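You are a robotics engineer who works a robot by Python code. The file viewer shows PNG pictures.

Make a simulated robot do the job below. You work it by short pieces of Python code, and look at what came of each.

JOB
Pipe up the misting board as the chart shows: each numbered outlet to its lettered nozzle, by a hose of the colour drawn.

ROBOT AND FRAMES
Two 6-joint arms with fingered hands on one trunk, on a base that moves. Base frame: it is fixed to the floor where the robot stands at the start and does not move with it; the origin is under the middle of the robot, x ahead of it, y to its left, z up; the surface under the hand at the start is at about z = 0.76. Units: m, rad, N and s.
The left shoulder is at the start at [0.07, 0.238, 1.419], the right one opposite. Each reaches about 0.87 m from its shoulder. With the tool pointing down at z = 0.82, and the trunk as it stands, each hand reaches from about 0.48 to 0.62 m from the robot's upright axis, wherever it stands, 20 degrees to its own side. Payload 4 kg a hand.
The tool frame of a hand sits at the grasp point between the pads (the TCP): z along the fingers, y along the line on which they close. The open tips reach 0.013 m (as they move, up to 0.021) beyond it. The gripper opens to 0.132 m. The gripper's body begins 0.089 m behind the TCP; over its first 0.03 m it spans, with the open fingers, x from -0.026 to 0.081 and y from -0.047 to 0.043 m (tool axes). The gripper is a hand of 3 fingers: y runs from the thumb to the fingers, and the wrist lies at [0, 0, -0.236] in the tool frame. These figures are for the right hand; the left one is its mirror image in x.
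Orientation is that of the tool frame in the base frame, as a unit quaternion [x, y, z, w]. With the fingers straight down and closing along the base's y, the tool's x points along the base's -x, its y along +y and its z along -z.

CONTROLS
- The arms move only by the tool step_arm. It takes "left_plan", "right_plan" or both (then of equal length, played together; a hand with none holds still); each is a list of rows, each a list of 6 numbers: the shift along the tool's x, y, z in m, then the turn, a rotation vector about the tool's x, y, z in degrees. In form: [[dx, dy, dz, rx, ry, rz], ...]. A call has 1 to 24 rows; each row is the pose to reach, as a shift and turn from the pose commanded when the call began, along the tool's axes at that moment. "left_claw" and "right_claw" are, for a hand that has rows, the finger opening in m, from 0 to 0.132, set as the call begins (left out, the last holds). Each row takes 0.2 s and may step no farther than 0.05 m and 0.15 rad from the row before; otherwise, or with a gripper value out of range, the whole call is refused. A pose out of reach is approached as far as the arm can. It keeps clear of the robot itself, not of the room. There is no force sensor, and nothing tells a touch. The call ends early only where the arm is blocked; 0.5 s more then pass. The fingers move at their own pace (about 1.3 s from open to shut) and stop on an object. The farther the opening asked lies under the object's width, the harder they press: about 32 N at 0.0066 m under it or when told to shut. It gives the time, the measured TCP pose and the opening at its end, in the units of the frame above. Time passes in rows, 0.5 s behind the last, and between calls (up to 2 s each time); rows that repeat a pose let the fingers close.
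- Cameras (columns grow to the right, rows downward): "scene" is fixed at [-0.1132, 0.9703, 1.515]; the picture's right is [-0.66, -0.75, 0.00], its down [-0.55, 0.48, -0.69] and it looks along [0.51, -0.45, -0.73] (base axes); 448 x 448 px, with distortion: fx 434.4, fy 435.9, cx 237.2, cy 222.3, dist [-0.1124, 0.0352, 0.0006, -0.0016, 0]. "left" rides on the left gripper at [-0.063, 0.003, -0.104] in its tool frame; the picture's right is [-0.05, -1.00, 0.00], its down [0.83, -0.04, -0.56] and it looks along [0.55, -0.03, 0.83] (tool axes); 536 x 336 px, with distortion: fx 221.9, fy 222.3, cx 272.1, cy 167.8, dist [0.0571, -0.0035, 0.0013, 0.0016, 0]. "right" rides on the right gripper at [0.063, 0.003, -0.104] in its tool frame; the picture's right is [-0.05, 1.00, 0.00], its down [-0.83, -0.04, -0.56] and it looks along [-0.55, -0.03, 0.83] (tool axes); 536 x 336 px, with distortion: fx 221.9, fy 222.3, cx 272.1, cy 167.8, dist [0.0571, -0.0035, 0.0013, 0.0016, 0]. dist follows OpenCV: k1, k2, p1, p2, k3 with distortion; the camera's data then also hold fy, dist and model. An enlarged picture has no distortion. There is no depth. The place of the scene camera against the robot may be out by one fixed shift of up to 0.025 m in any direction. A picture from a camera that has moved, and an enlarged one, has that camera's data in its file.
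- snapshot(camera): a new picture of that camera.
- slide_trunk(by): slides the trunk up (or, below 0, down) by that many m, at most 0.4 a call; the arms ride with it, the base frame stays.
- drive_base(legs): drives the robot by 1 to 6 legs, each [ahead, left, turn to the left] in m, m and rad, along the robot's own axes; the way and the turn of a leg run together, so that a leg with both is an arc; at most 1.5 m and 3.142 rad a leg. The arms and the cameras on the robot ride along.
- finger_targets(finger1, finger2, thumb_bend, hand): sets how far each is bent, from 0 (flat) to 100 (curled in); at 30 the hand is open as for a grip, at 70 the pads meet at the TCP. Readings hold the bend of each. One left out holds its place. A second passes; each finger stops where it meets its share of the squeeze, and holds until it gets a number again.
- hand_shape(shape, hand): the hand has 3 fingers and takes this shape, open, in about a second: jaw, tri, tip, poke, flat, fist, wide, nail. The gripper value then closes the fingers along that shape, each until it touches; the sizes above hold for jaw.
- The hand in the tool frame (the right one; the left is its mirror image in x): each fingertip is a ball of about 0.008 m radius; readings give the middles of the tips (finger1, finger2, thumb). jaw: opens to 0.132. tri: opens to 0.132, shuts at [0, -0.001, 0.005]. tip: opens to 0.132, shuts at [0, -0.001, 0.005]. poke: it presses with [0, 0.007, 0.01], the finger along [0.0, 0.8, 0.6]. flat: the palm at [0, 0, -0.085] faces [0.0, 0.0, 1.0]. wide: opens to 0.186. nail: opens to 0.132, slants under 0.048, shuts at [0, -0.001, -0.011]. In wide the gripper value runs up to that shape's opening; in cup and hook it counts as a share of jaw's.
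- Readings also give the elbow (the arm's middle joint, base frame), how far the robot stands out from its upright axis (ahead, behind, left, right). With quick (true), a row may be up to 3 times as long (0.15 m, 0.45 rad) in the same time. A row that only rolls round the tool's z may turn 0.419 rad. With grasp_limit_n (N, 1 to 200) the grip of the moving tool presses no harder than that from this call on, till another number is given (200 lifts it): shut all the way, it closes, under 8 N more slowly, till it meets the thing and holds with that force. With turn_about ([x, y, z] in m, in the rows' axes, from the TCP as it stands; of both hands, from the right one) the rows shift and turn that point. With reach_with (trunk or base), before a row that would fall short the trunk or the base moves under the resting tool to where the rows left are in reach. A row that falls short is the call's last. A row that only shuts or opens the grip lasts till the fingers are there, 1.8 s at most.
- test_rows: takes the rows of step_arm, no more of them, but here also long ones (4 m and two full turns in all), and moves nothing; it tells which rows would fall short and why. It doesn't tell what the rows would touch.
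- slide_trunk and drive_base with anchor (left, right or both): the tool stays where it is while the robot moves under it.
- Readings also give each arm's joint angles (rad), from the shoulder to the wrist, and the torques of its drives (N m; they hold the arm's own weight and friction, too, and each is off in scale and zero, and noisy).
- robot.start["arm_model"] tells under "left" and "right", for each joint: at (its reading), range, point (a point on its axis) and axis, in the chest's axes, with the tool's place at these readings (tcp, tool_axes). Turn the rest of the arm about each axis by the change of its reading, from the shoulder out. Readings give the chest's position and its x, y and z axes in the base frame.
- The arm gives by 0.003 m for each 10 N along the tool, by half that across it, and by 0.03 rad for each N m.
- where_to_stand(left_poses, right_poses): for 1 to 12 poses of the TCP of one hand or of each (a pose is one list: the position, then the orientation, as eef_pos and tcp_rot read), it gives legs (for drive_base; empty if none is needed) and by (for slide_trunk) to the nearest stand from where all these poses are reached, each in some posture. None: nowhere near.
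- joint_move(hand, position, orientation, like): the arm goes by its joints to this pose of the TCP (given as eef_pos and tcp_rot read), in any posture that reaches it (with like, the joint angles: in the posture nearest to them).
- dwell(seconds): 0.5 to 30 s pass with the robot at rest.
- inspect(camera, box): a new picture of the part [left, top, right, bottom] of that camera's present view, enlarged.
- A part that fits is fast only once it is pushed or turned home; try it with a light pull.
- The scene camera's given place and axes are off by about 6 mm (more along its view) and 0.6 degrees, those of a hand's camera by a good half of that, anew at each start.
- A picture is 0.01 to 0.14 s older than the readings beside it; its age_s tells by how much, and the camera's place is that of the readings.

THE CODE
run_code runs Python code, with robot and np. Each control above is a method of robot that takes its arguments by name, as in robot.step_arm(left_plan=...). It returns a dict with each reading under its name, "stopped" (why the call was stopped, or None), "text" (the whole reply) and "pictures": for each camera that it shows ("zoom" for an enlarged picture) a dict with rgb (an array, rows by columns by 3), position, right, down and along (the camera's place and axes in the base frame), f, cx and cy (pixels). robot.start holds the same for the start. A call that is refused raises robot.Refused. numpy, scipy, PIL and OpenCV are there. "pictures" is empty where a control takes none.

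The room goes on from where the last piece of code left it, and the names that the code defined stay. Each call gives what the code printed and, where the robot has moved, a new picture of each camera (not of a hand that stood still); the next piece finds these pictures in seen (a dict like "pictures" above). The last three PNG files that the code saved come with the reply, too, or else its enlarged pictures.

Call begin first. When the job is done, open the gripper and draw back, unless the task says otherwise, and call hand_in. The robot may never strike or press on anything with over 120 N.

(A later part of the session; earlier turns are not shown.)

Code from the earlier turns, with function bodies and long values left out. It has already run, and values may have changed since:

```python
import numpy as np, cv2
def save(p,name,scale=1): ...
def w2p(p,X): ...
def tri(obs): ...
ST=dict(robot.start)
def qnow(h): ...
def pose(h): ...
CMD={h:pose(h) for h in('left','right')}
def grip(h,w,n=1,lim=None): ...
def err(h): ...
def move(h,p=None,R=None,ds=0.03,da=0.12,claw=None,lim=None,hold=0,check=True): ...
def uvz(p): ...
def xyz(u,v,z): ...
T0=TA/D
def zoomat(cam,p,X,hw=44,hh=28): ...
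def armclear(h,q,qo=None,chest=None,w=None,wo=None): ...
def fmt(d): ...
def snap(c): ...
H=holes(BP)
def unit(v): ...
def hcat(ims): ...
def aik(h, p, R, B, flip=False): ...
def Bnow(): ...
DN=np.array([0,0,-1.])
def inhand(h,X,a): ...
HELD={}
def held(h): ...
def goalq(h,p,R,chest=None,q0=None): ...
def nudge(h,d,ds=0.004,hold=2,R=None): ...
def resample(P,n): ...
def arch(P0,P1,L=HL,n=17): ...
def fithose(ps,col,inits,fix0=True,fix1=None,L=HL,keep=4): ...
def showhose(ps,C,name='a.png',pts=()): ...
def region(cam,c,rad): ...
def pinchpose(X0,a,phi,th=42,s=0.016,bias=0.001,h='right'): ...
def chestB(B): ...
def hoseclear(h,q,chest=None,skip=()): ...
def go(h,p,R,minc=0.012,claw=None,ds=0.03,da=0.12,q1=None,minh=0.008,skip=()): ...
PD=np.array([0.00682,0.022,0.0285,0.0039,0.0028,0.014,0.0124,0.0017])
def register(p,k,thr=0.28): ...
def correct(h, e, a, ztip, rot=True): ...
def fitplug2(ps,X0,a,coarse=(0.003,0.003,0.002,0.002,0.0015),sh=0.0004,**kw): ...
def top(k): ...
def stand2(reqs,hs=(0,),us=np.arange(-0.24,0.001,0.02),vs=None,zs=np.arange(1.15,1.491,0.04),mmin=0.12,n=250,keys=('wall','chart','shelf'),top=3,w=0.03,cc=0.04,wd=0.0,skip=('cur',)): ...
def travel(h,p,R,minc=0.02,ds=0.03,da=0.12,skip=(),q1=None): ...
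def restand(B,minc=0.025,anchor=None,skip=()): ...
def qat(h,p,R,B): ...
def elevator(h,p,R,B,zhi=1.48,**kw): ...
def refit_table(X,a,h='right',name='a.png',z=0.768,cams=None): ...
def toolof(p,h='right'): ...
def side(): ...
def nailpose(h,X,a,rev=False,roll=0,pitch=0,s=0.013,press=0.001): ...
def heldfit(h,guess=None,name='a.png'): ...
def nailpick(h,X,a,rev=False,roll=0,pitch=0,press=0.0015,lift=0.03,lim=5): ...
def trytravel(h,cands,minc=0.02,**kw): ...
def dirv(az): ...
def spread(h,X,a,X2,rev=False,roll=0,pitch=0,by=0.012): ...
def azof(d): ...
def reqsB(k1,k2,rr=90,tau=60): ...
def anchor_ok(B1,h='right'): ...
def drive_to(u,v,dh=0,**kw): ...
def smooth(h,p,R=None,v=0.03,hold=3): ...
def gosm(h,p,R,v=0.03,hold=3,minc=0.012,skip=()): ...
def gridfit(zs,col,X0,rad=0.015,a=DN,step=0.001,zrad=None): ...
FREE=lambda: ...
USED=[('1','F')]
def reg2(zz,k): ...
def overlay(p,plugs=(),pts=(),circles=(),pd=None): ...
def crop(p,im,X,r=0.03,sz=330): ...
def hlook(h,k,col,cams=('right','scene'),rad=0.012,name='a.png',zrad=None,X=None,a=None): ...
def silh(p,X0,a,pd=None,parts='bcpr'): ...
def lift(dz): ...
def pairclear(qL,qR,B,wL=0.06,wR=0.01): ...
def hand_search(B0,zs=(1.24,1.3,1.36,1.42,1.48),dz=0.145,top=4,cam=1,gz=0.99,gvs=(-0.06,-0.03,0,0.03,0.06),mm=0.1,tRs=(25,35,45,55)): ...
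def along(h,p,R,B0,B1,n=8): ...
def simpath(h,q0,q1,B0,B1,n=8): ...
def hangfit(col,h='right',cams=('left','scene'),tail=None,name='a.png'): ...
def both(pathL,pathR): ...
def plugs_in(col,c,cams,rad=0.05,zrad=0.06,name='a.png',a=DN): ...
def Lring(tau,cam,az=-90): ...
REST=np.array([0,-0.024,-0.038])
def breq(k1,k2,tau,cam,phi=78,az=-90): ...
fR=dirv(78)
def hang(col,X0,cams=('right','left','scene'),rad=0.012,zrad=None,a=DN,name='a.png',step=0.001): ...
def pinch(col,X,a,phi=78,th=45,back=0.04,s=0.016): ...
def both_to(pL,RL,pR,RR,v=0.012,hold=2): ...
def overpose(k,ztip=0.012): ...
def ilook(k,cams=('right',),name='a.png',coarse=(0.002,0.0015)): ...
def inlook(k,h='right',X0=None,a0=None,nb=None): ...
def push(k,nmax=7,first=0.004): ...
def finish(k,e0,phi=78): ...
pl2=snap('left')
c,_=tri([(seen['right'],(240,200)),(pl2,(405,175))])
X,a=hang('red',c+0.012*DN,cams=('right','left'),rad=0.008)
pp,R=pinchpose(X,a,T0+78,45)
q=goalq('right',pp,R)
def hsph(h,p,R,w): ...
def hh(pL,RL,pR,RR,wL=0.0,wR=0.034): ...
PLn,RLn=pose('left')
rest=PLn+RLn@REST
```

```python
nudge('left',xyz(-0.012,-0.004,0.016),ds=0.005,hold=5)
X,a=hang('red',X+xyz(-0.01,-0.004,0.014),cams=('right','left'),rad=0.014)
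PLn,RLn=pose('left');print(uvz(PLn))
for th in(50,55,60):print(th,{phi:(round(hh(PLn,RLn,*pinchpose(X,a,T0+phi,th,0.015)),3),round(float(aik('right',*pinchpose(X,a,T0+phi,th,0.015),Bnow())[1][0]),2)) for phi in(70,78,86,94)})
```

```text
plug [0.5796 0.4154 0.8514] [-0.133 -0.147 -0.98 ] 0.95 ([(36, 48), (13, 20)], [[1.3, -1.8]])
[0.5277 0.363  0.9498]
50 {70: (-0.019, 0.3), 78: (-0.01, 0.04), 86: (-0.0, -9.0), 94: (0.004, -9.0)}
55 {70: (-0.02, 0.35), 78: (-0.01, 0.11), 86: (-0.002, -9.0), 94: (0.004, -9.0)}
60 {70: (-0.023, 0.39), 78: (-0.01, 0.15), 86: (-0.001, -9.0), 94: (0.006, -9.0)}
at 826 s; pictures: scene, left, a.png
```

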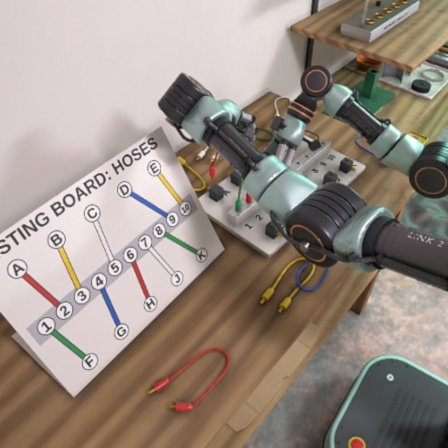

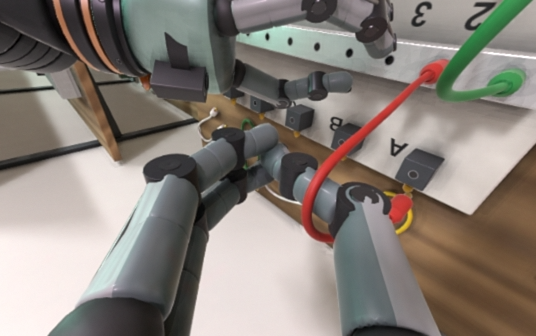

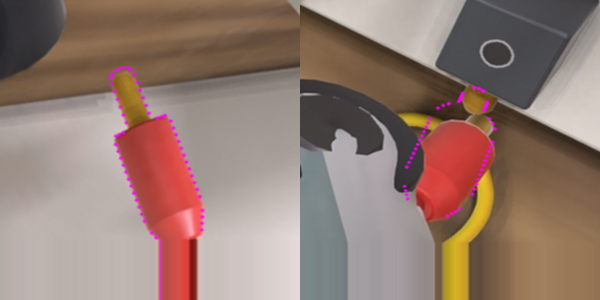

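```python
nudge('left',xyz(-0.004,0,-0.03),ds=0.006,hold=2)
nudge('left',xyz(0.004,0,-0.027),ds=0.006,hold=3)
print(uvz(pose('left')[0]),hh(*pose('left'),*pose('right')),fmt(armclear('left',qnow('left'))))
save(snap('right'),'a.png')
```

```text
[0.5289 0.3634 0.8943] 0.03350389182898961 {'table': 0.121, 'board': 0.078, 'wall': 0.215, 'shelf': 0.514, 'chart': 0.024, 'other': 0.036}
at 833 s; pictures: scene, left, a.png
```

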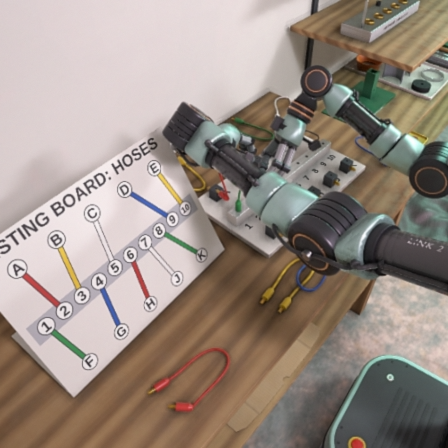

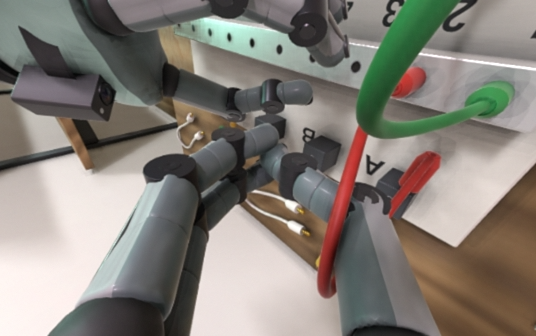

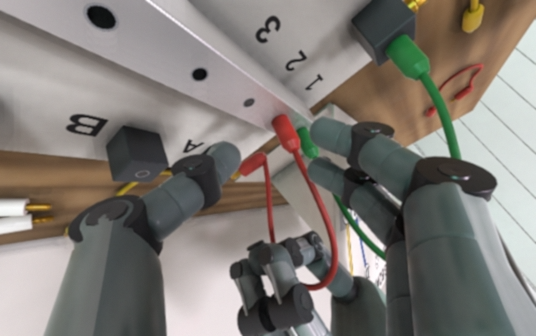

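```python
P,R=CMD['left'];p1=P+xyz(-0.01,0.05,0.01);p2=p1+xyz(0.0,-0.008,0.05)
for p_ in(p1,p2):print(aik('left',p_,R,Bnow())[1],fmt(armclear('left',goalq('left',p_,R))),round(hoseclear('left',goalq('left',p_,R)),3))
assert armclear('left',goalq('left',p1,R))['chart']>0.012
move('left',p1,ds=0.008,hold=1);a1=snap('left')
move('left',p2,ds=0.008,hold=4);save(hcat([a1['rgb'],snap('right')['rgb']]),'a.png')
```

```text
[0.2491] {'table': 0.128, 'board': 0.085, 'wall': 0.224, 'shelf': 0.564, 'chart': 0.015, 'other': 0.045} 0.017
[0.1771] {'table': 0.178, 'board': 0.135, 'wall': 0.224, 'shelf': 0.556, 'chart': 0.042, 'other': 0.061} 0.031
at 841 s; pictures: scene, left, a.png
```

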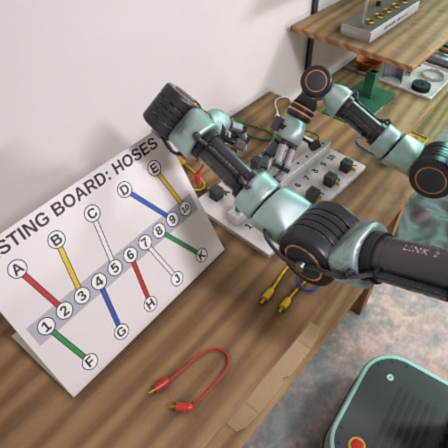

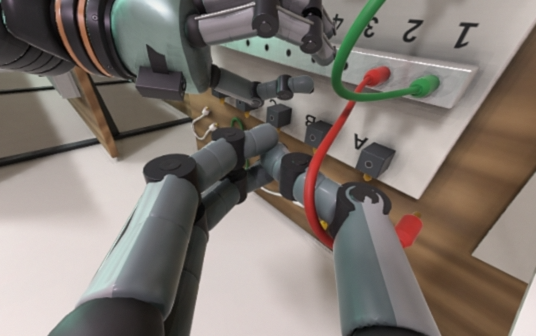

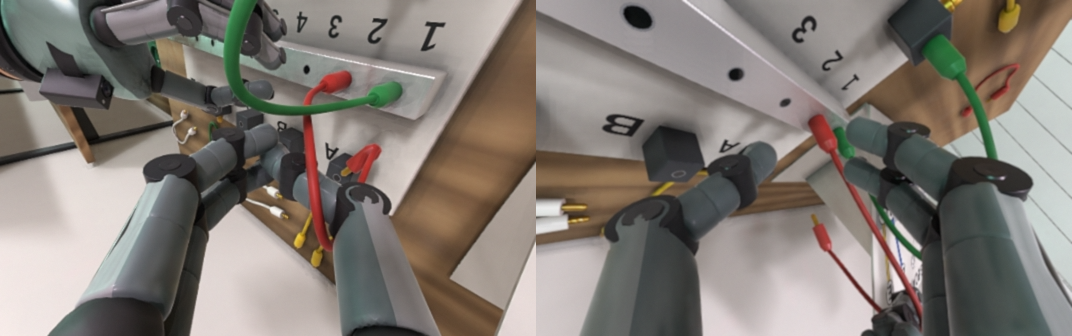

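```python
nudge('left',xyz(-0.005,-0.035,-0.005),ds=0.008,hold=5)
pr=snap('right');pl2=snap('left');psn=snap('scene');save(hcat([pr['rgb'],pl2['rgb']]),'b.png')
PLn,RLn=pose('left');X,a=hang('red',PLn+xyz(0.055,0.052,-0.095),cams=('right','scene'),rad=0.025,step=0.002)
for th in(45,52):print(th,{phi:round(hh(PLn,RLn,*pinchpose(X,a,T0+phi,th,0.015)),3) for phi in(78,90,100,110,120)})
for phi in(105,115):
    rq=[('right',*pinchpose(X,a,T0+phi,48),False),('right',*pinchpose(H['A'],DN,T0+phi,48),False),('left',PLn,RLn,False)]
    o=stand2(rq,hs=(0,5,10,15,20),us=np.arange(-0.14,0.0,0.02),vs=np.arange(0.16,0.46,0.02),top=1,mmin=0.05,cc=0.03);print(phi,[(np.round(x[0],2),x[1],x[2],np.round(x[3],2)) for x in o])
```

```text
plug [0.5623 0.4336 0.8547] [-0.01  -0.004 -1.   ] 1.66 ([(56, 57), (52, 57)], [[0.9, -0.5]])
45 {78: -0.022, 90: -0.009, 100: -0.001, 110: 0.0, 120: 0.003}
52 {78: -0.023, 90: -0.007, 100: -0.0, 110: 0.003, 120: 0.008}
105 [(array([-0.08,  0.26, 20.  ,  1.15]), 0.11, {'wall': 0.109, 'chart': 0.058, 'shelf': 0.258, 'hose': 0.025, 'arm': 0.108}, array([ 0.93, -0.01,  0.91,  0.84, -1.7 , -2.37]))]
115 []
at 848 s; pictures: scene, left, b.png, a.png
```

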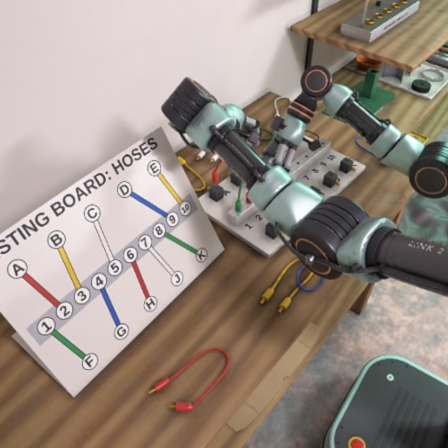

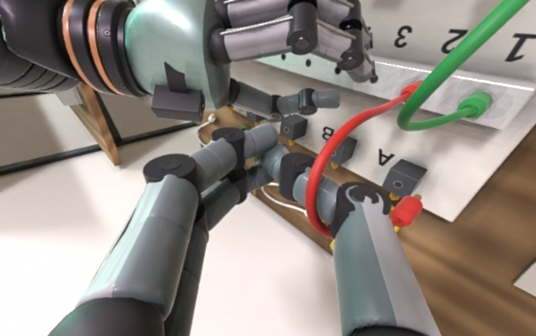

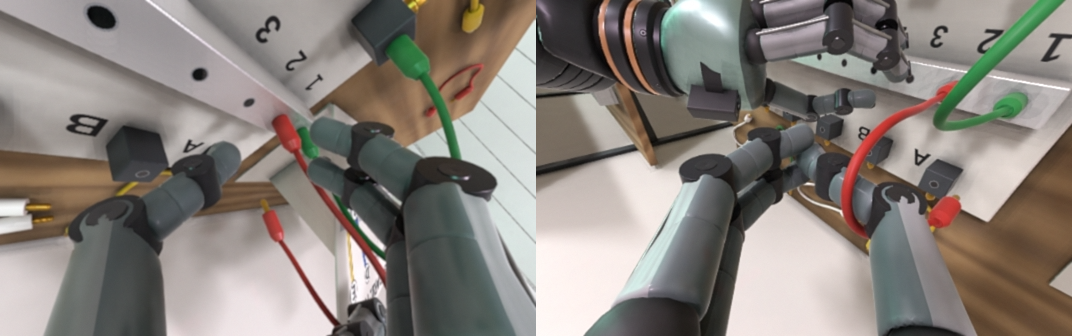

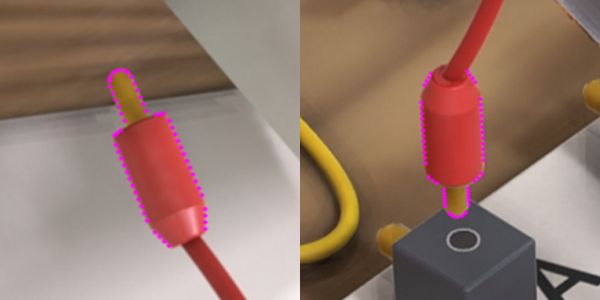

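```python
nudge('right',-0.04*fR+[0,0,0.01],ds=0.02,hold=0)
P,R=CMD['left'];p1=xyz(0.508,0.345,0.945);p2=xyz(0.515,0.345,0.89)
for p_ in(p1,p2):print(aik('left',p_,R,Bnow())[1],fmt(armclear('left',goalq('left',p_,R))),round(hoseclear('left',goalq('left',p_,R)),3))
move('left',p1,ds=0.008,hold=1);move('left',p2,ds=0.008,hold=1)
grip('left',0.06,n=4)
move('left',p2+xyz(0.0,0.055,0.03),ds=0.012,hold=0);move('left',p2+xyz(0.0,0.075,0.09),ds=0.015,hold=3)
save(snap('right'),'a.png')
```

```text
[0.1468] {'table': 0.168, 'board': 0.125, 'wall': 0.234, 'shelf': 0.498, 'chart': 0.066, 'other': 0.044} 0.02
[0.1812] {'table': 0.113, 'board': 0.07, 'wall': 0.227, 'shelf': 0.498, 'chart': 0.029, 'other': 0.027} 0.007
at 861 s; pictures: scene, right, left, a.png
```

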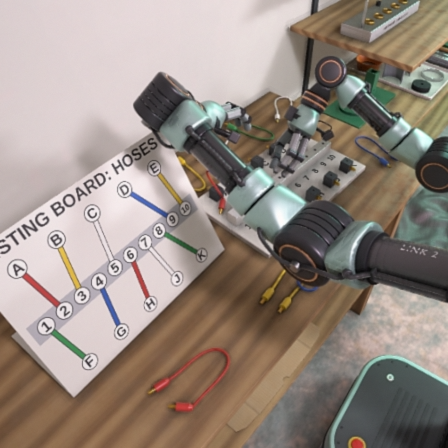

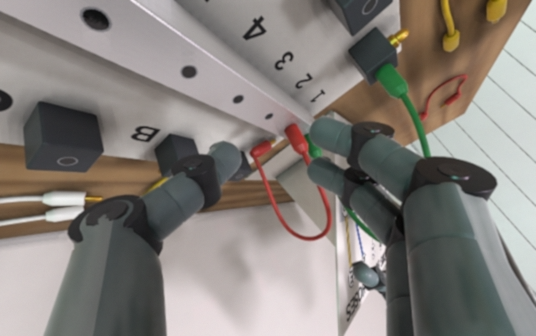

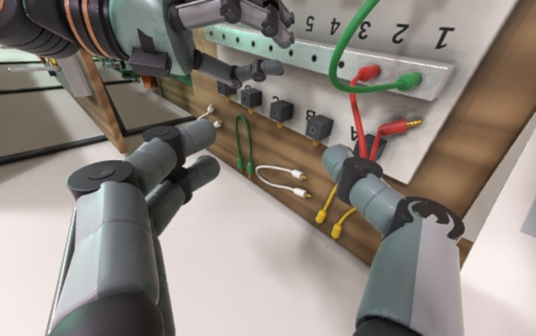

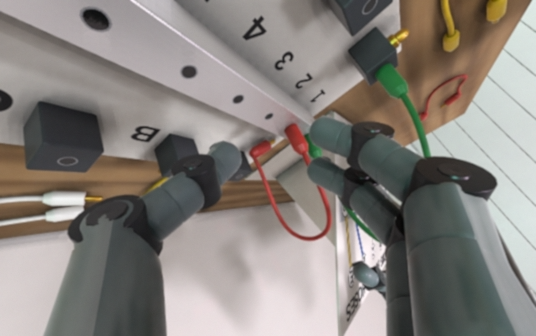

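```python
pr=seen['right'];pl2=seen['left']
Yt,_=tri([(pr,(255,155)),(pl2,(381,131))]);print('tail',uvz(Yt),_)
c=(top('2')+Yt)/2+[0,0,0.05];ps=[z for z in(region(cm,c,0.085) for cm in('right','left','scene')) if z is not None]
C,cost=fithose(ps,'red',[arch(top('2'),Yt)],fix1=Yt);showhose(ps,C);print(cost,np.round([uvz(x) for x in C[4:13]],3).tolist())
```

```text
tail [0.5522 0.4169 0.7971] [0.0010569670205452164, 0.0010569670205452001]
164.32351838278385 [[0.508, 0.423, 0.886], [0.515, 0.433, 0.895], [0.525, 0.442, 0.901], [0.539, 0.449, 0.904], [0.553, 0.452, 0.901], [0.565, 0.451, 0.893], [0.571, 0.447, 0.879], [0.57, 0.442, 0.865], [0.567, 0.436, 0.851]]
at 861 s; pictures: a.png
```

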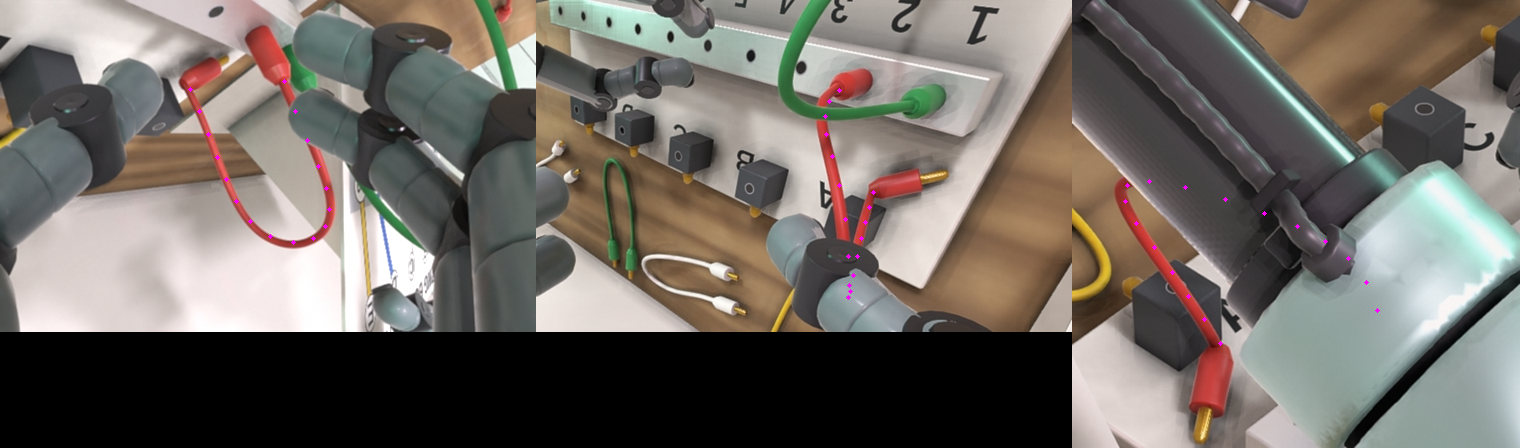

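```python
Gp=C[8]*0.8+C[9]*0.2
for tau in(25,35,45):
  for az in(-75,-62,-50):
    RL=Lring(tau,-1,az);pl_=Gp+0.006*RL[:,2];q,m=aik('left',pl_,RL,Bnow());p2=xyz(0.53,0.405,0.95)
    print(tau,az,np.round(m,2),np.round(aik('left',p2,RL,Bnow())[1],2),round(armclear('left',q[0],w=0.03)['chart'],3),round(hoseclear('left',q[0]),3),round(hh(p2,RL,*pinchpose(p2+xyz(0.04,0.005,-0.115),DN,T0+80,45)),3))
```

```text
25 -75 [0.3] [0.11] -0.007 0.047 0.003
25 -62 [0.29] [-0.06] 0.002 0.037 0.004
25 -50 [0.14] [-0.24] 0.013 0.032 0.004
35 -75 [0.34] [0.19] -0.007 0.05 0.002
35 -62 [0.37] [0.01] -0.002 0.036 0.003
35 -50 [0.17] [-0.24] 0.009 0.025 0.003
45 -75 [0.4] [0.27] -0.01 0.054 0.001
45 -62 [0.46] [0.1] -0.003 0.036 0.001
45 -50 [0.23] [-0.21] 0.006 0.021 0.001
at 861 s; pictures: none, as the robot has not moved
```

```python
def hhw(pL,RL,pR,RR,wL=0.0,wR=0.034):
    P,r=hsph('left',pL,RL,wL);P2,r2=hsph('right',pR,RR,wR);M=np.linalg.norm(P[:,None]-P2[None],axis=2)-r[:,None]-r2[None];i,j=np.unravel_index(M.argmin(),M.shape)
    return round(float(M.min()),3),np.round(RL.T@(P[i]-pL),3).tolist(),np.round(RR.T@(P2[j]-pR),3).tolist(),np.round(uvz(P2[j]-pL),3).tolist()
p2=xyz(0.53,0.405,0.95);RL=Lring(35,-1,-75)
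for off in((0.04,0.005,-0.115),(0.04,0.005,-0.125),(0.055,0.005,-0.115),(-0.04,0.005,-0.115),(0.04,0.005,-0.145)):
    for th,phi in((45,80),(55,80),(45,95),(55,95)):print(off,th,phi,hhw(p2,RL,*pinchpose(p2+xyz(*off),DN,T0+phi,th),wR=0.026))
```

```text
(0.04, 0.005, -0.115) 45 80 (0.003, [-0.0, -0.006, 0.005], [-0.012, 0.042, -0.062], [0.01, -0.013, -0.026])
(0.04, 0.005, -0.115) 55 80 (0.012, [-0.0, -0.006, 0.005], [-0.012, 0.048, -0.042], [0.005, -0.006, -0.04])
(0.04, 0.005, -0.115) 45 95 (0.007, [0.012, 0.006, 0.005], [-0.012, 0.042, -0.062], [0.015, -0.02, -0.026])
(0.04, 0.005, -0.115) 55 95 (0.016, [-0.0, -0.006, 0.005], [-0.012, 0.048, -0.042], [0.009, -0.015, -0.04])
(0.04, 0.005, -0.125) 45 80 (0.011, [-0.0, -0.006, 0.005], [-0.012, 0.042, -0.062], [0.01, -0.013, -0.036])
(0.04, 0.005, -0.125) 55 80 (0.021, [-0.0, -0.006, 0.005], [-0.012, 0.042, -0.062], [0.008, -0.025, -0.041])
(0.04, 0.005, -0.125) 45 95 (0.016, [0.012, 0.006, 0.005], [-0.012, 0.042, -0.062], [0.015, -0.02, -0.036])
(0.04, 0.005, -0.125) 55 95 (0.024, [-0.0, -0.006, 0.005], [-0.012, 0.048, -0.042], [0.009, -0.015, -0.05])
(0.055, 0.005, -0.115) 45 80 (0.006, [0.012, 0.006, 0.005], [-0.012, 0.042, -0.062], [0.025, -0.013, -0.026])
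(0.055, 0.005, -0.115) 55 80 (0.015, [0.012, 0.006, 0.005], [-0.012, 0.042, -0.062], [0.023, -0.025, -0.031])
(0.055, 0.005, -0.115) 45 95 (0.012, [0.012, 0.006, 0.005], [-0.012, 0.042, -0.062], [0.03, -0.02, -0.026])
(0.055, 0.005, -0.115) 55 95 (0.02, [0.012, 0.006, 0.005], [-0.012, 0.048, -0.042], [0.024, -0.015, -0.04])
(-0.04, 0.005, -0.115) 45 80 (0.035, [-0.012, 0.031, -0.026], [-0.033, 0.008, -0.13], [-0.037, -0.066, 0.023])
(-0.04, 0.005, -0.115) 55 80 (0.049, [-0.012, 0.006, 0.005], [-0.012, 0.042, -0.062], [-0.072, -0.025, -0.031])
(-0.04, 0.005, -0.115) 45 95 (0.026, [-0.012, 0.031, -0.026], [-0.033, 0.008, -0.13], [-0.019, -0.063, 0.023])
(-0.04, 0.005, -0.115) 55 95 (0.042, [-0.012, 0.006, 0.005], [-0.012, 0.036, -0.082], [-0.056, -0.05, -0.022])
(0.04, 0.005, -0.145) 45 80 (0.028, [-0.0, -0.006, 0.005], [-0.012, 0.036, -0.082], [0.013, -0.03, -0.044])
(0.04, 0.005, -0.145) 55 80 (0.038, [-0.0, -0.006, 0.005], [-0.012, 0.042, -0.062], [0.008, -0.025, -0.061])
(0.04, 0.005, -0.145) 45 95 (0.032, [0.012, 0.006, 0.005], [-0.012, 0.036, -0.082], [0.022, -0.036, -0.044])
(0.04, 0.005, -0.145) 55 95 (0.043, [-0.0, -0.006, 0.005], [-0.012, 0.042, -0.062], [0.016, -0.032, -0.061])
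at 861 s; pictures: none, as the robot has not moved
```

```python
Gp=C[7]*0.35+C[8]*0.65;RL=Lring(27,-1,-50);pl_=Gp+0.006*RL[:,2];q=goalq('left',pl_,RL)
print(aik('left',pl_,RL,Bnow())[1],fmt(armclear('left',q,w=0.03)),hoseclear('left',q))
grip('left',0.03,n=3)
go('left',pl_-0.032*RL[:,2],RL,minc=0.012,ds=0.02);move('left',hold=2)
def hosein(h,C):
    P,R=pose(h);Ct=(resample(C,161)-P)@R;i=np.argmin(np.abs(Ct[:,0])+0.3*np.linalg.norm(Ct,axis=1));print('hose in tool',np.round(Ct[i]*1000,1),'s',round(i*0.0015,3),'dir',np.round(unit(Ct[min(160,i+6)]-Ct[max(0,i-6)]),2));return Ct[i]
ps=[z for z in(region(cm,c+xyz(0,0.02,0.01),0.075) for cm in('right','left')) if z is not None]
C,cost=fithose(ps,'red',[C],fix1=Yt);showhose(ps,C);hosein('left',C);
```

```text
[0.0968] {'table': 0.115, 'board': 0.072, 'wall': 0.219, 'shelf': 0.578, 'chart': 0.014, 'other': 0.119} 0.03454530998352348
hose in tool [-0.   6.7 30.9] s 0.12 dir [0.77 0.19 0.61]
at 866 s; pictures: scene, left, a.png
```

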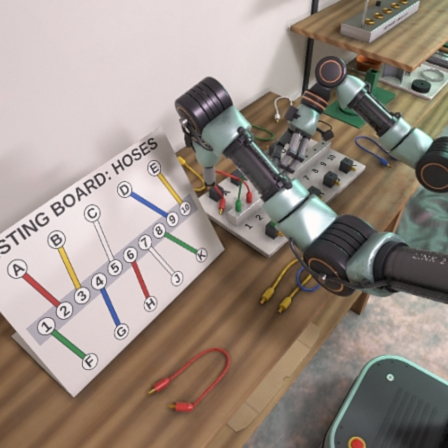

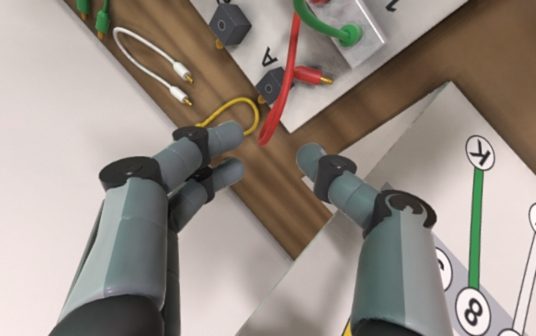

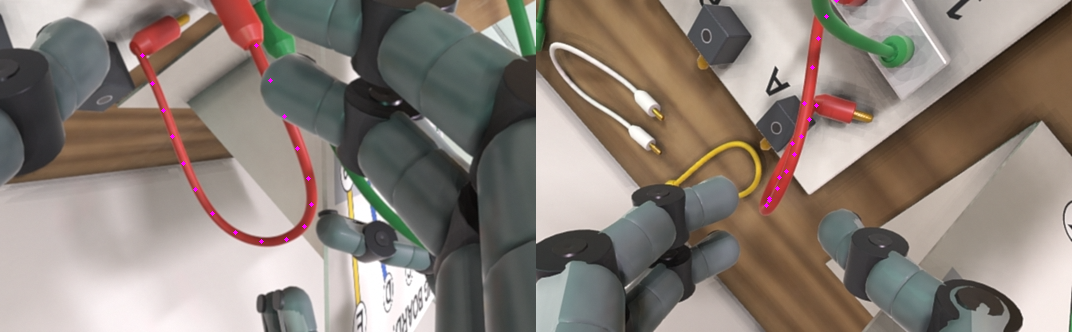

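```python
P,R=CMD['left'];pl_=P+R@np.array([-0.003,0.006,0.036]);print(fmt(armclear('left',goalq('left',pl_,R))))
move('left',pl_,ds=0.008,hold=2);grip('left',0.0,n=3);a1=snap('left');print(ST['left_fingertips'])
RL2=Lring(35,-1,-72);p2=xyz(0.515,0.41,0.93);print(aik('left',p2,RL2,Bnow())[1])
move('left',pl_+xyz(-0.008,-0.005,0.022),ds=0.006);move('left',p2,RL2,ds=0.008,da=0.06,hold=4)
save(hcat([a1['rgb'],snap('right')['rgb']]),'a.png')
```

```text
{'table': 0.114, 'board': 0.071, 'wall': 0.217, 'shelf': 0.571, 'chart': 0.017, 'other': 0.113}
[[-0.0118, 0.0021, 0.0062], [0.0122, 0.0012, 0.0052], [-0.0001, -0.0027, 0.0041]]
[0.1188]
at 874 s; pictures: scene, left, a.png
```

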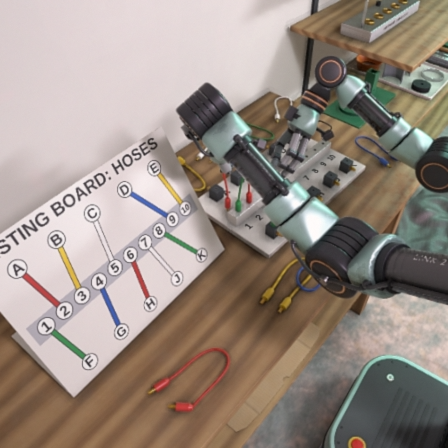

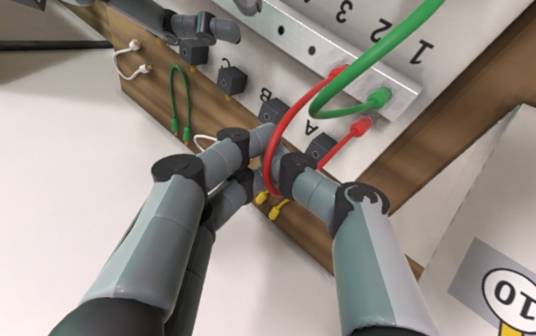

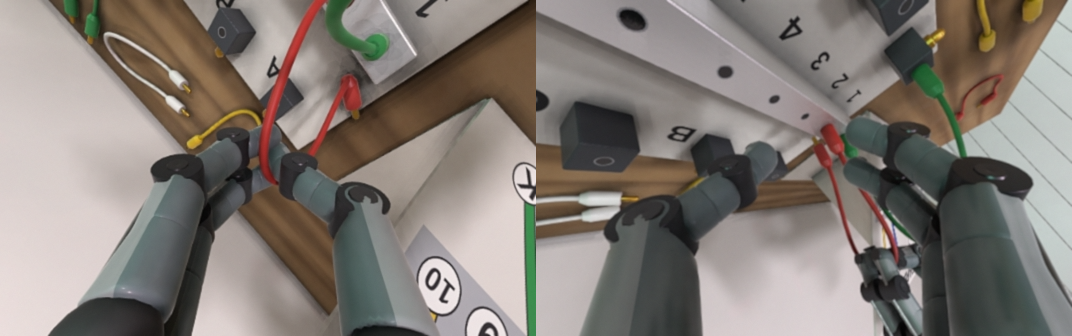

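```python
nudge('left',xyz(0.015,-0.01,0.014),ds=0.005,hold=5)
PLn,RLn=pose('left');print(uvz(PLn))
X,a=hang('red',PLn+xyz(0.02,0.02,-0.115),cams=('right','left','scene'),rad=0.024,step=0.002)
for th in(45,52):print(th,{phi:(round(hh(PLn,RLn,*pinchpose(X,a,T0+phi,th,0.015),wR=0.03),3),round(float(aik('right',*pinchpose(X,a,T0+phi,th,0.015),Bnow())[1][0]),2)) for phi in(72,80,88,96)})
```

```text
[0.5311 0.4026 0.9424]
plug [0.563  0.4319 0.8259] [-0.012  0.003 -1.   ] 1.29 ([(52, 57), (46, 51), (40, 57)], [[-1.4, 0.2], [-0.3, 1.0]])
45 {72: (-0.013, 0.37), 80: (-0.01, 0.29), 88: (-0.006, 0.03), 96: (-0.005, -9.0)}
52 {72: (-0.004, 0.43), 80: (0.0, 0.3), 88: (0.002, 0.01), 96: (0.004, -9.0)}
at 876 s; pictures: scene, left, a.png
```

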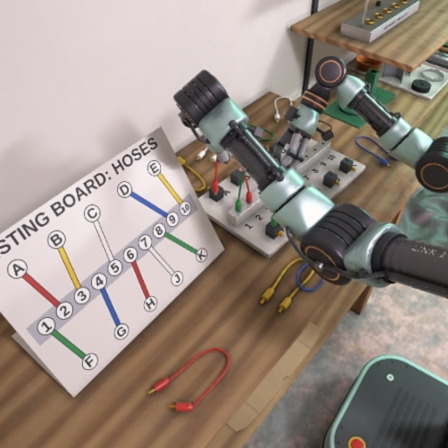

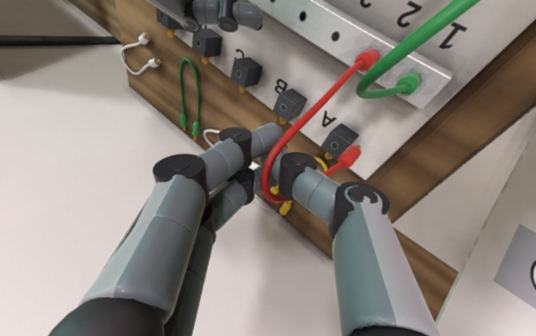

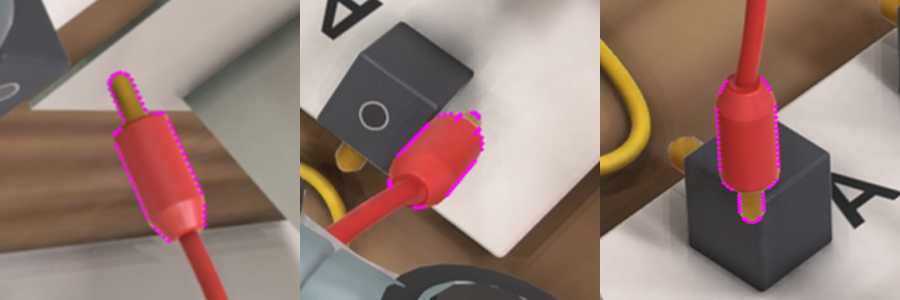

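```python
RL3=Lring(33,-1,-102);p3=CMD['left'][0]+xyz(-0.004,0.004,0.002);q,m=aik('left',p3,RL3,Bnow());print(m,fmt(armclear('left',q[0])))
move('left',p3,RL3,ds=0.005,da=0.05,hold=5)
PLn,RLn=pose('left');print(uvz(PLn))
X,a=hang('red',PLn+xyz(0.04,0.012,-0.115),cams=('right','left','scene'),rad=0.016,step=0.002)
for th in(45,52,56):print(th,{phi:(round(hh(PLn,RLn,*pinchpose(X,a,T0+phi,th,0.015),wR=0.03),3),round(float(aik('right',*pinchpose(X,a,T0+phi,th,0.015),Bnow())[1][0]),2)) for phi in(72,80,88)})
```

```text
[0.1008] {'table': 0.169, 'board': 0.126, 'wall': 0.191, 'shelf': 0.538, 'chart': 0.04, 'other': 0.086}
[0.5292 0.4056 0.944 ]
plug [0.5743 0.4133 0.831 ] [-0.01   0.008 -1.   ] 1.46 ([(46, 57), (41, 53), (57, 57)], [[-0.7, -1.0], [-0.3, 0.4]])
45 {72: (-0.004, 0.41), 80: (0.0, 0.24), 88: (0.003, -0.13)}
52 {72: (0.005, 0.43), 80: (0.006, 0.25), 88: (0.009, -9.0)}
56 {72: (0.008, 0.43), 80: (0.01, 0.24), 88: (0.013, -9.0)}
at 880 s; pictures: scene, left, a.png
```

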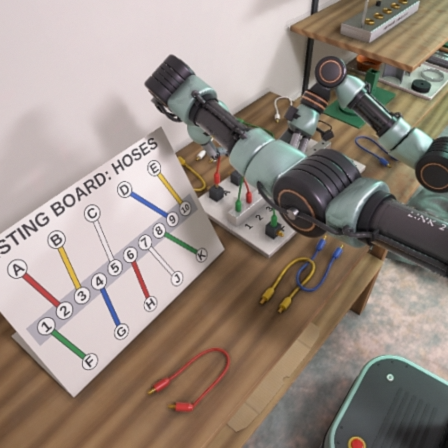

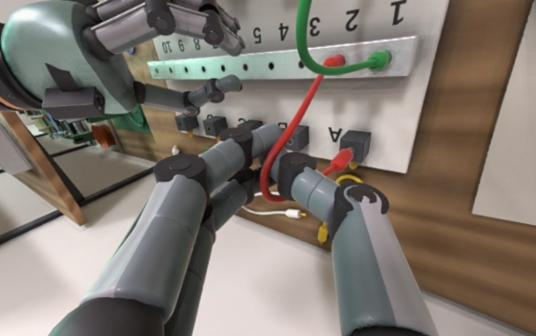

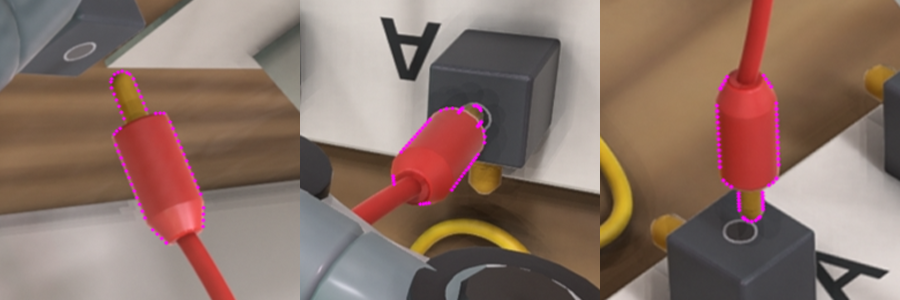

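```python
pp,R=pinchpose(X,a,T0+80,54,0.015);f=dirv(80)
print('cam bottom',(pp+R@np.array([0.066,0,-0.106]))[2]-0.018,uvz(pp+R@np.array([0.066,0,-0.106])))
grip('right',0.03,n=1);move('right',pp-0.09*f+[0,0,0.005],R,ds=0.02)
print([round(hh(PLn,RLn,pp-t*f,R,wR=0.03),3) for t in(0.06,0.04,0.02,0)])
move('right',pp-0.04*f,R,ds=0.015)
X,a=pinch('red',X,a,phi=80,th=54,s=0.015)
```

```text
cam bottom 0.8503629157072898 [0.527  0.2979 0.8684]
[0.042, 0.027, 0.017, 0.008]
reach [0.24] other 0.012
plug [0.5744 0.4138 0.8307] [-0.007  0.007 -1.   ] 1.56 ([(50, 57), (43, 49)], [[0.0, -0.4]])
plug [0.577  0.4124 0.8334] [ 0.017  0.188 -0.982] 0.79 ([(38, 40), (20, 22)], [[-0.7, -1.1]])
in hand [ 4.1 -1.3  1.7] [ 0.6  -0.34  0.72] want [ 0.7  -0.4   0.59] [  9.3   0.9 -12.1]
at 890 s; pictures: scene, right, b.png, a.png
```

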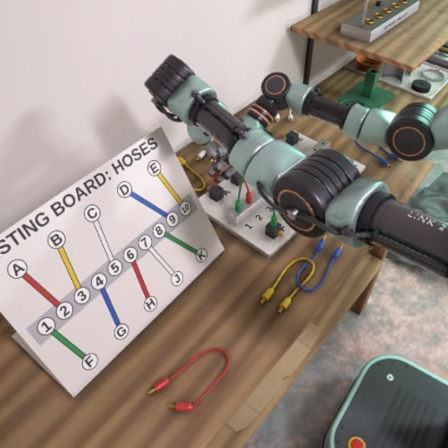

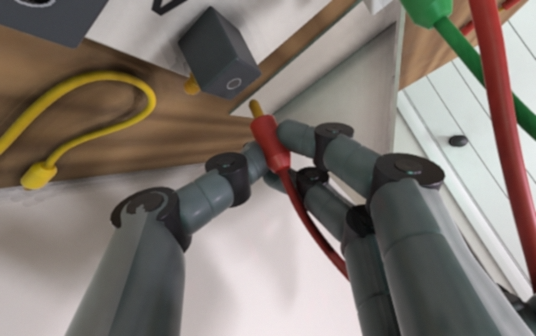

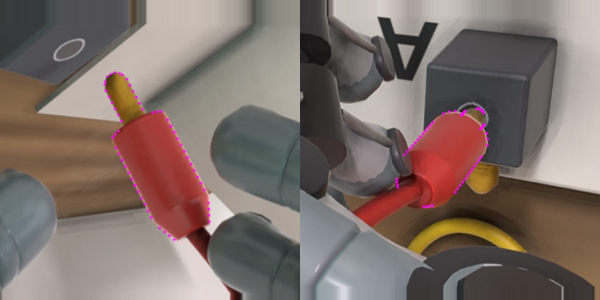

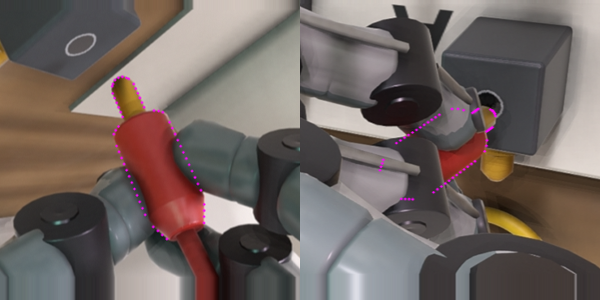

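```python
grip('left',0.045,n=4);P,R=CMD['left'];move('left',P-0.055*R[:,2]+xyz(-0.005,0,0),ds=0.015)
X,a=hang('red',X,cams=('right',),rad=0.002,a=a,name=None);HELD['right']=inhand('right',X,a)
pR,RR=overpose('A',0.011);print(aik('right',pR-[0,0,0.025],RR,Bnow())[1],hh(*pose('left'),pR,RR,wL=0.045))
move('right',pR,RR,ds=0.004,da=0.05,hold=2,check=False)
e,a=ilook('A',('right','scene','left'),name='b.png')
correct('right',e,a,0.004);e,a=ilook('A',('right','scene'))
```

```text
plug [0.5793 0.4185 0.8334] [ 0.091  0.315 -0.945] 1.16 ([(34, 34)], [])
[0.0025] 0.04202154487067303
tip-hole mm [2.05 2.36 8.71] axis [ 0.02   0.079 -0.997] [(34, 41), (29, 39), (17, 24)] [[0.34, 2.0], [0.35, 0.2], [0.84, 2.3]]
tip-hole mm [-1.79  0.72  5.62] axis [ 0.01   0.004 -1.   ] [(38, 39), (28, 38)] [[0.41, 0.4], [0.37, 0.2]]
at 902 s; pictures: scene, right, left, b.png, a.png
```

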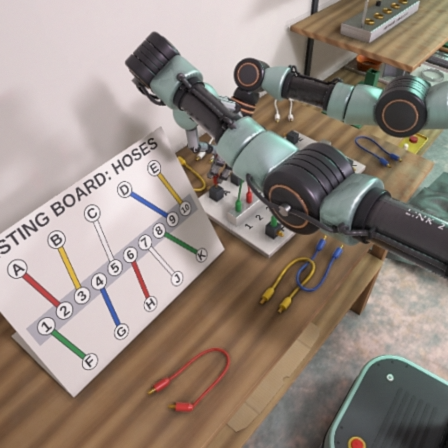

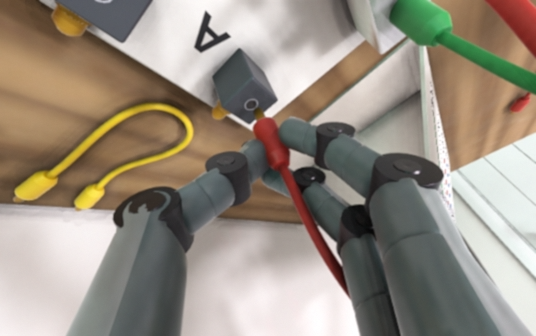

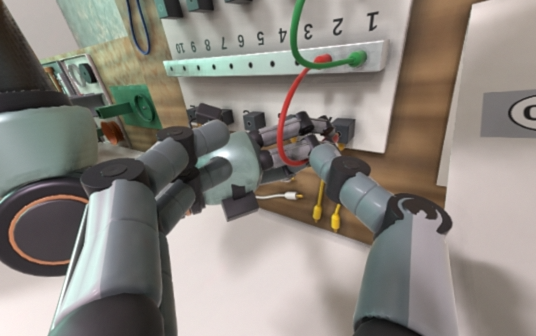

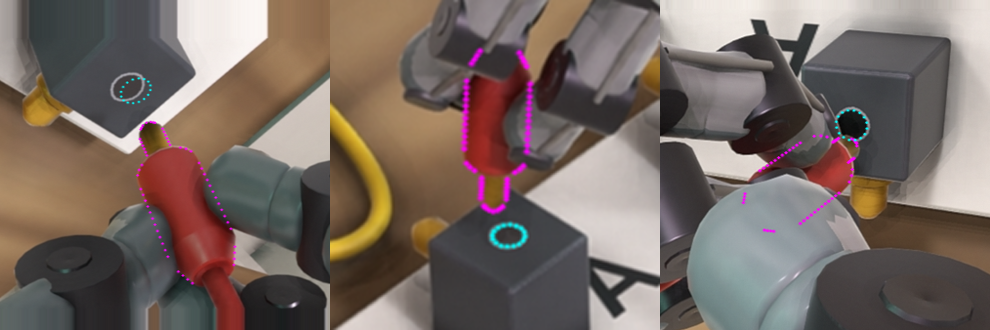

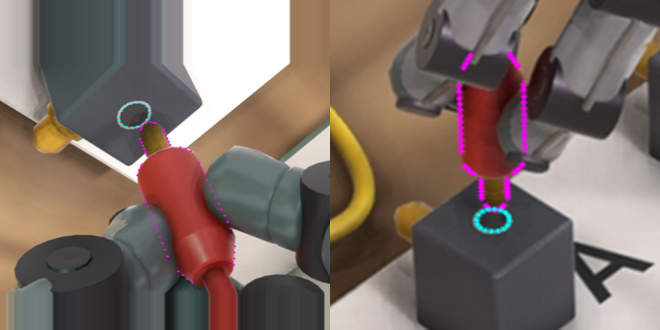

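```python
print(qnow('right'),np.round(np.array(ST['right_fingertips'])*1000,1).tolist(),HELD['right'])
P,R=CMD['right'];B=Bnow()
for d in((0,0,0,0),(0,0.03,0,0),(0.02,0.04,0,0),(0.03,0.05,0,0)):
    print(d,np.round(aik('right',P,R,B+d)[1],2),np.round(aik('right',P-[0,0,0.03],R,B+d)[1],2),np.round(aik('right',P-[0,0,0.03],R,B+d)[0],2),round(armclear('left',qnow('left'),chest=chestB(B+d))['chart'],3))
```

```text
[ 1.108 -0.175  0.51   0.438 -1.456 -2.22 ] [[12.9, 10.8, 6.5], [-11.4, -0.9, 4.8], [0.1, -10.5, 4.0]] (array([ 0.0095, -0.0052,  0.0199]), array([ 0.4066, -0.306 ,  0.8608]))
(0, 0, 0, 0) [0.02] [-9.] [[ 1.22 -0.17  0.19  0.48 -1.27 -2.31]] 0.034
(0, 0.03, 0, 0) [0.13] [0.02] [[ 1.09 -0.12  0.45  0.47 -1.41 -2.29]] 0.031
(0.02, 0.04, 0, 0) [0.33] [0.28] [[ 0.92 -0.12  0.76  0.45 -1.55 -2.24]] 0.014
(0.03, 0.05, 0, 0) [0.32] [0.37] [[ 0.86 -0.11  0.88  0.45 -1.6  -2.23]] 0.005
at 902 s; pictures: none, as the robot has not moved
```

```python
import types
def ilook(k,cams=('right',),name='a.png',coarse=(0.002,0.0015)):
    h='right';X,a=held(h);c=(X-0.028*a+H[k]-[0,0,0.004])/2;zs=[];info=[];dreg=np.zeros(3)
    for cm in cams:
        p=snap(cm);uv=w2p(p,np.array([X-0.031*a,H[k]-[0,0,0.008],X+0.016*a]));hh_=max(28,np.ptp(uv[:,1])/2+9,np.ptp(uv[:,0])/3.2+10)
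        zz=zoomat(cm,p,c,37 if cm=='scene' else int(hh_*1.6),int(hh_))
        if zz is not None:
            p0=np.array(zz['position']);r=register(zz,k,0.27);info.append(r[:2]+(r[2]=='reg',));zs.append(zz)
            if cm==h: dreg=zz['position']-p0
    X,a,inl=fitplug2(zs,X+dreg,a,coarse=coarse,sh=0.0002);e=X+PD[5]*a-H[k]
    print('tip-hole mm',np.round(uvz(e)*1000,2),'axis',np.round(uvz(a),3),inl[0],np.round(info,2).tolist())
    if name: save(hcat([crop(p,overlay(p,[(X+p['off'],a)],circles=[(H[k],0.0036)]),X+0.002*a,0.036,330) for p in zs]),name)
    HELD[h]=inhand(h,X-dreg,a);return e,a
nudge('right',[0,0,0.007],hold=0);move('left',CMD['left'][0]+xyz(-0.01,0.03,0.05),ds=0.02)
restand(Bnow()+[0.025,0.03,0,0],anchor='right',minc=0.02)
e,a=ilook('A',('right','scene'),name=None,coarse=(0.003,0.002,0.0015))
correct('right',e,a,0.004);e,a=ilook('A',('right','scene'))
```

```text
Traceback (most recent call last):
  File "code192", line 14, in <module>
    nudge('right',[0,0,0.007],hold=0);move('left',CMD['left'][0]+xyz(-0.01,0.03,0.05),ds=0.02)
                                      ~~~~^^^^^^^^^^^^^^^^^^^^^^^^^^^^^^^^^^^^^^^^^^^^^^^^^^^^
  File "code6", line 50, in move
    if w>0.002 or j>0.9: raise RuntimeError(f'unreachable {w:.4f} jump {j:.2f} q {q}')
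                         ^^^^^^^^^^^^^^^^^^^^^^^^^^^^^^^^^^^^^^^^^^^^^^^^^^^^^^^^^^^^^
RuntimeError: unreachable 0.0168 jump 0.04 q [ 1.3145 -0.1134  0.7084  0.6168 -2.0071 -1.4689]
at 903 s; pictures: scene, right
```

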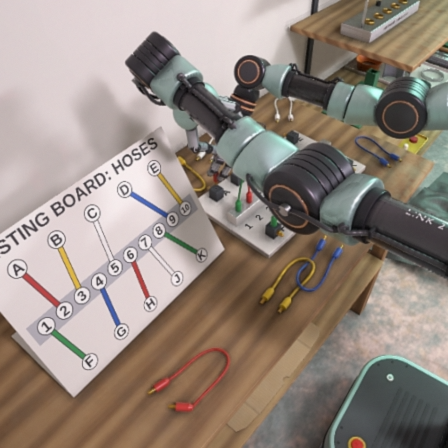

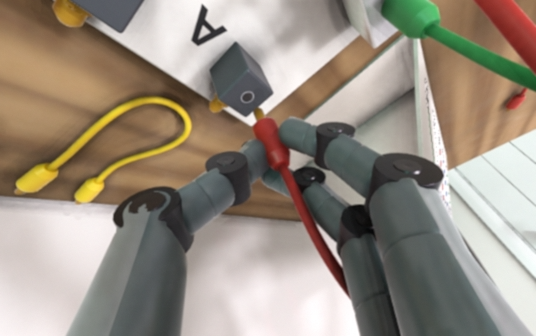

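```python
RLa=Lring(55,-1,-75);pa=xyz(0.46,0.48,1.04);print(aik('left',pa,RLa,Bnow()))
travel('left',pa,RLa)
restand(Bnow()+[0.025,0.03,0,0],anchor='right',minc=0.02)
e,a=ilook('A',('right','scene'),name=None,coarse=(0.003,0.002,0.0015))
correct('right',e,a,0.004);e,a=ilook('A',('right','scene'))
```

```text
(array([[ 0.7569,  0.0524,  1.6142,  1.0666, -1.886 , -0.8052]]), array([0.114]))
base [-0.0985  0.3953  4.878 ] None
tip-hole mm [-4.46  1.01 13.51] axis [ 0.005 -0.003 -1.   ] [(31, 34), (31, 39)] [[0.38, 1.8, 1.0], [0.35, 0.2, 1.0]]
tip-hole mm [2.04 0.82 3.38] axis [ 0.007  0.016 -1.   ] [(37, 38), (28, 38)] [[0.52, 0.1, 1.0], [0.5, 0.3, 1.0]]
at 909 s; pictures: scene, right, left, a.png
```

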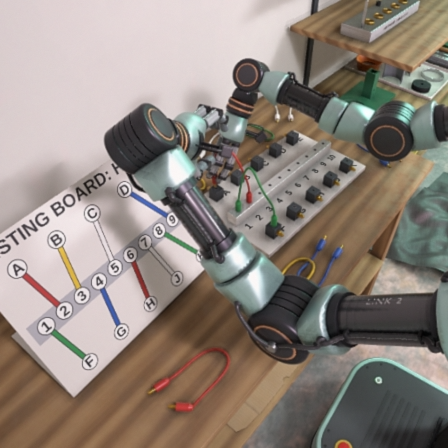

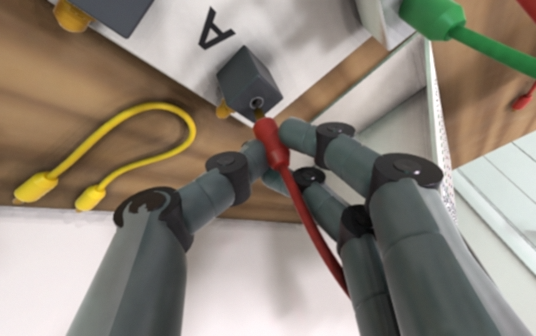

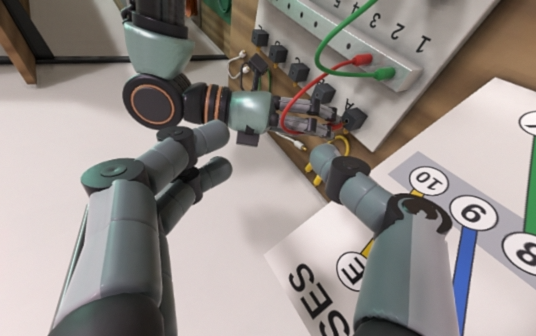

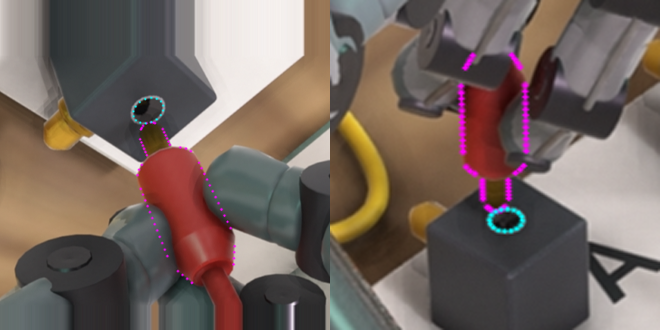

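```python
def align(k,e,a,cams=('right','scene'),n=4,tol=0.0009):
    for i in range(n):
        if np.linalg.norm(e[:2])<tol and np.linalg.norm(a[:2])<0.06 and e[2]<0.0065:return e,a,True
        correct('right',e*[0.85,0.85,1],a,0.009,rot=np.linalg.norm(a[:2])>0.03);nudge('right',[0,0,-0.0055],ds=0.002,hold=2)
        e,a=ilook(k,cams,name='b.png')
    return e,a,np.linalg.norm(e[:2])<tol*1.3
def feed(k,e):
    nudge('right',-e*[0.6,0.6,0]+[0,0,-e[2]-0.006],ds=0.002,hold=1);fz,a,im=inlook(k);save(im,'a.png');return fz,a
e,a,ok=align('A',e,a)
if ok:
    e0=err('right')[0];fz,a=feed('A',e)
    if fz<0.0115 and np.linalg.norm(a[:2])<0.15: fz=push('A',nmax=7)
```

```text
tip-hole mm [-0.43 -0.01  2.69] axis [ 0.004  0.01  -1.   ] [(39, 41), (28, 38)] [[0.56, 0.7, 1.0], [0.51, 0.2, 1.0]]
face 9.6 off 0.3 axis [0.01 0.01] [(20, 20)] - slip -1.4 err [1.5 1.7 1.2] tq [17.4  0.9  1.3  3.6]
4: face 5.6 off 0.3 axis [-0.04 -0.  ] [(16, 17)] - slip -3.9 err [1.2 0.3 1.9] tq [17.4  0.   1.   3.4]
7: face 6.2 off 1.4 axis [0.07 0.1 ] [(15, 16)] - slip -4.8 err [1.6 1.7 2.8] tq [16.2  0.4  1.1  2.4]
10: face 5.7 off 0.4 axis [0.03 0.05] [(14, 16)] - slip -5.9 err [1.5 0.9 3.6] tq [15.1  0.1  1.1  1.6]
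13: face 3.9 off 0.7 axis [ 0.01 -0.01] [(15, 15)] - slip -4.9 err [1.2 1.9 5.2] tq [13.3  0.7  1.1  0.4]
16: face -0.4 off 0.1 axis [-0.   -0.04] [(15, 17)] B slip -2.3 err [0.4 0.9 5.3] tq [14.2  0.6  1.3  2.3]
at 917 s; pictures: scene, right, b.png, a.png
```

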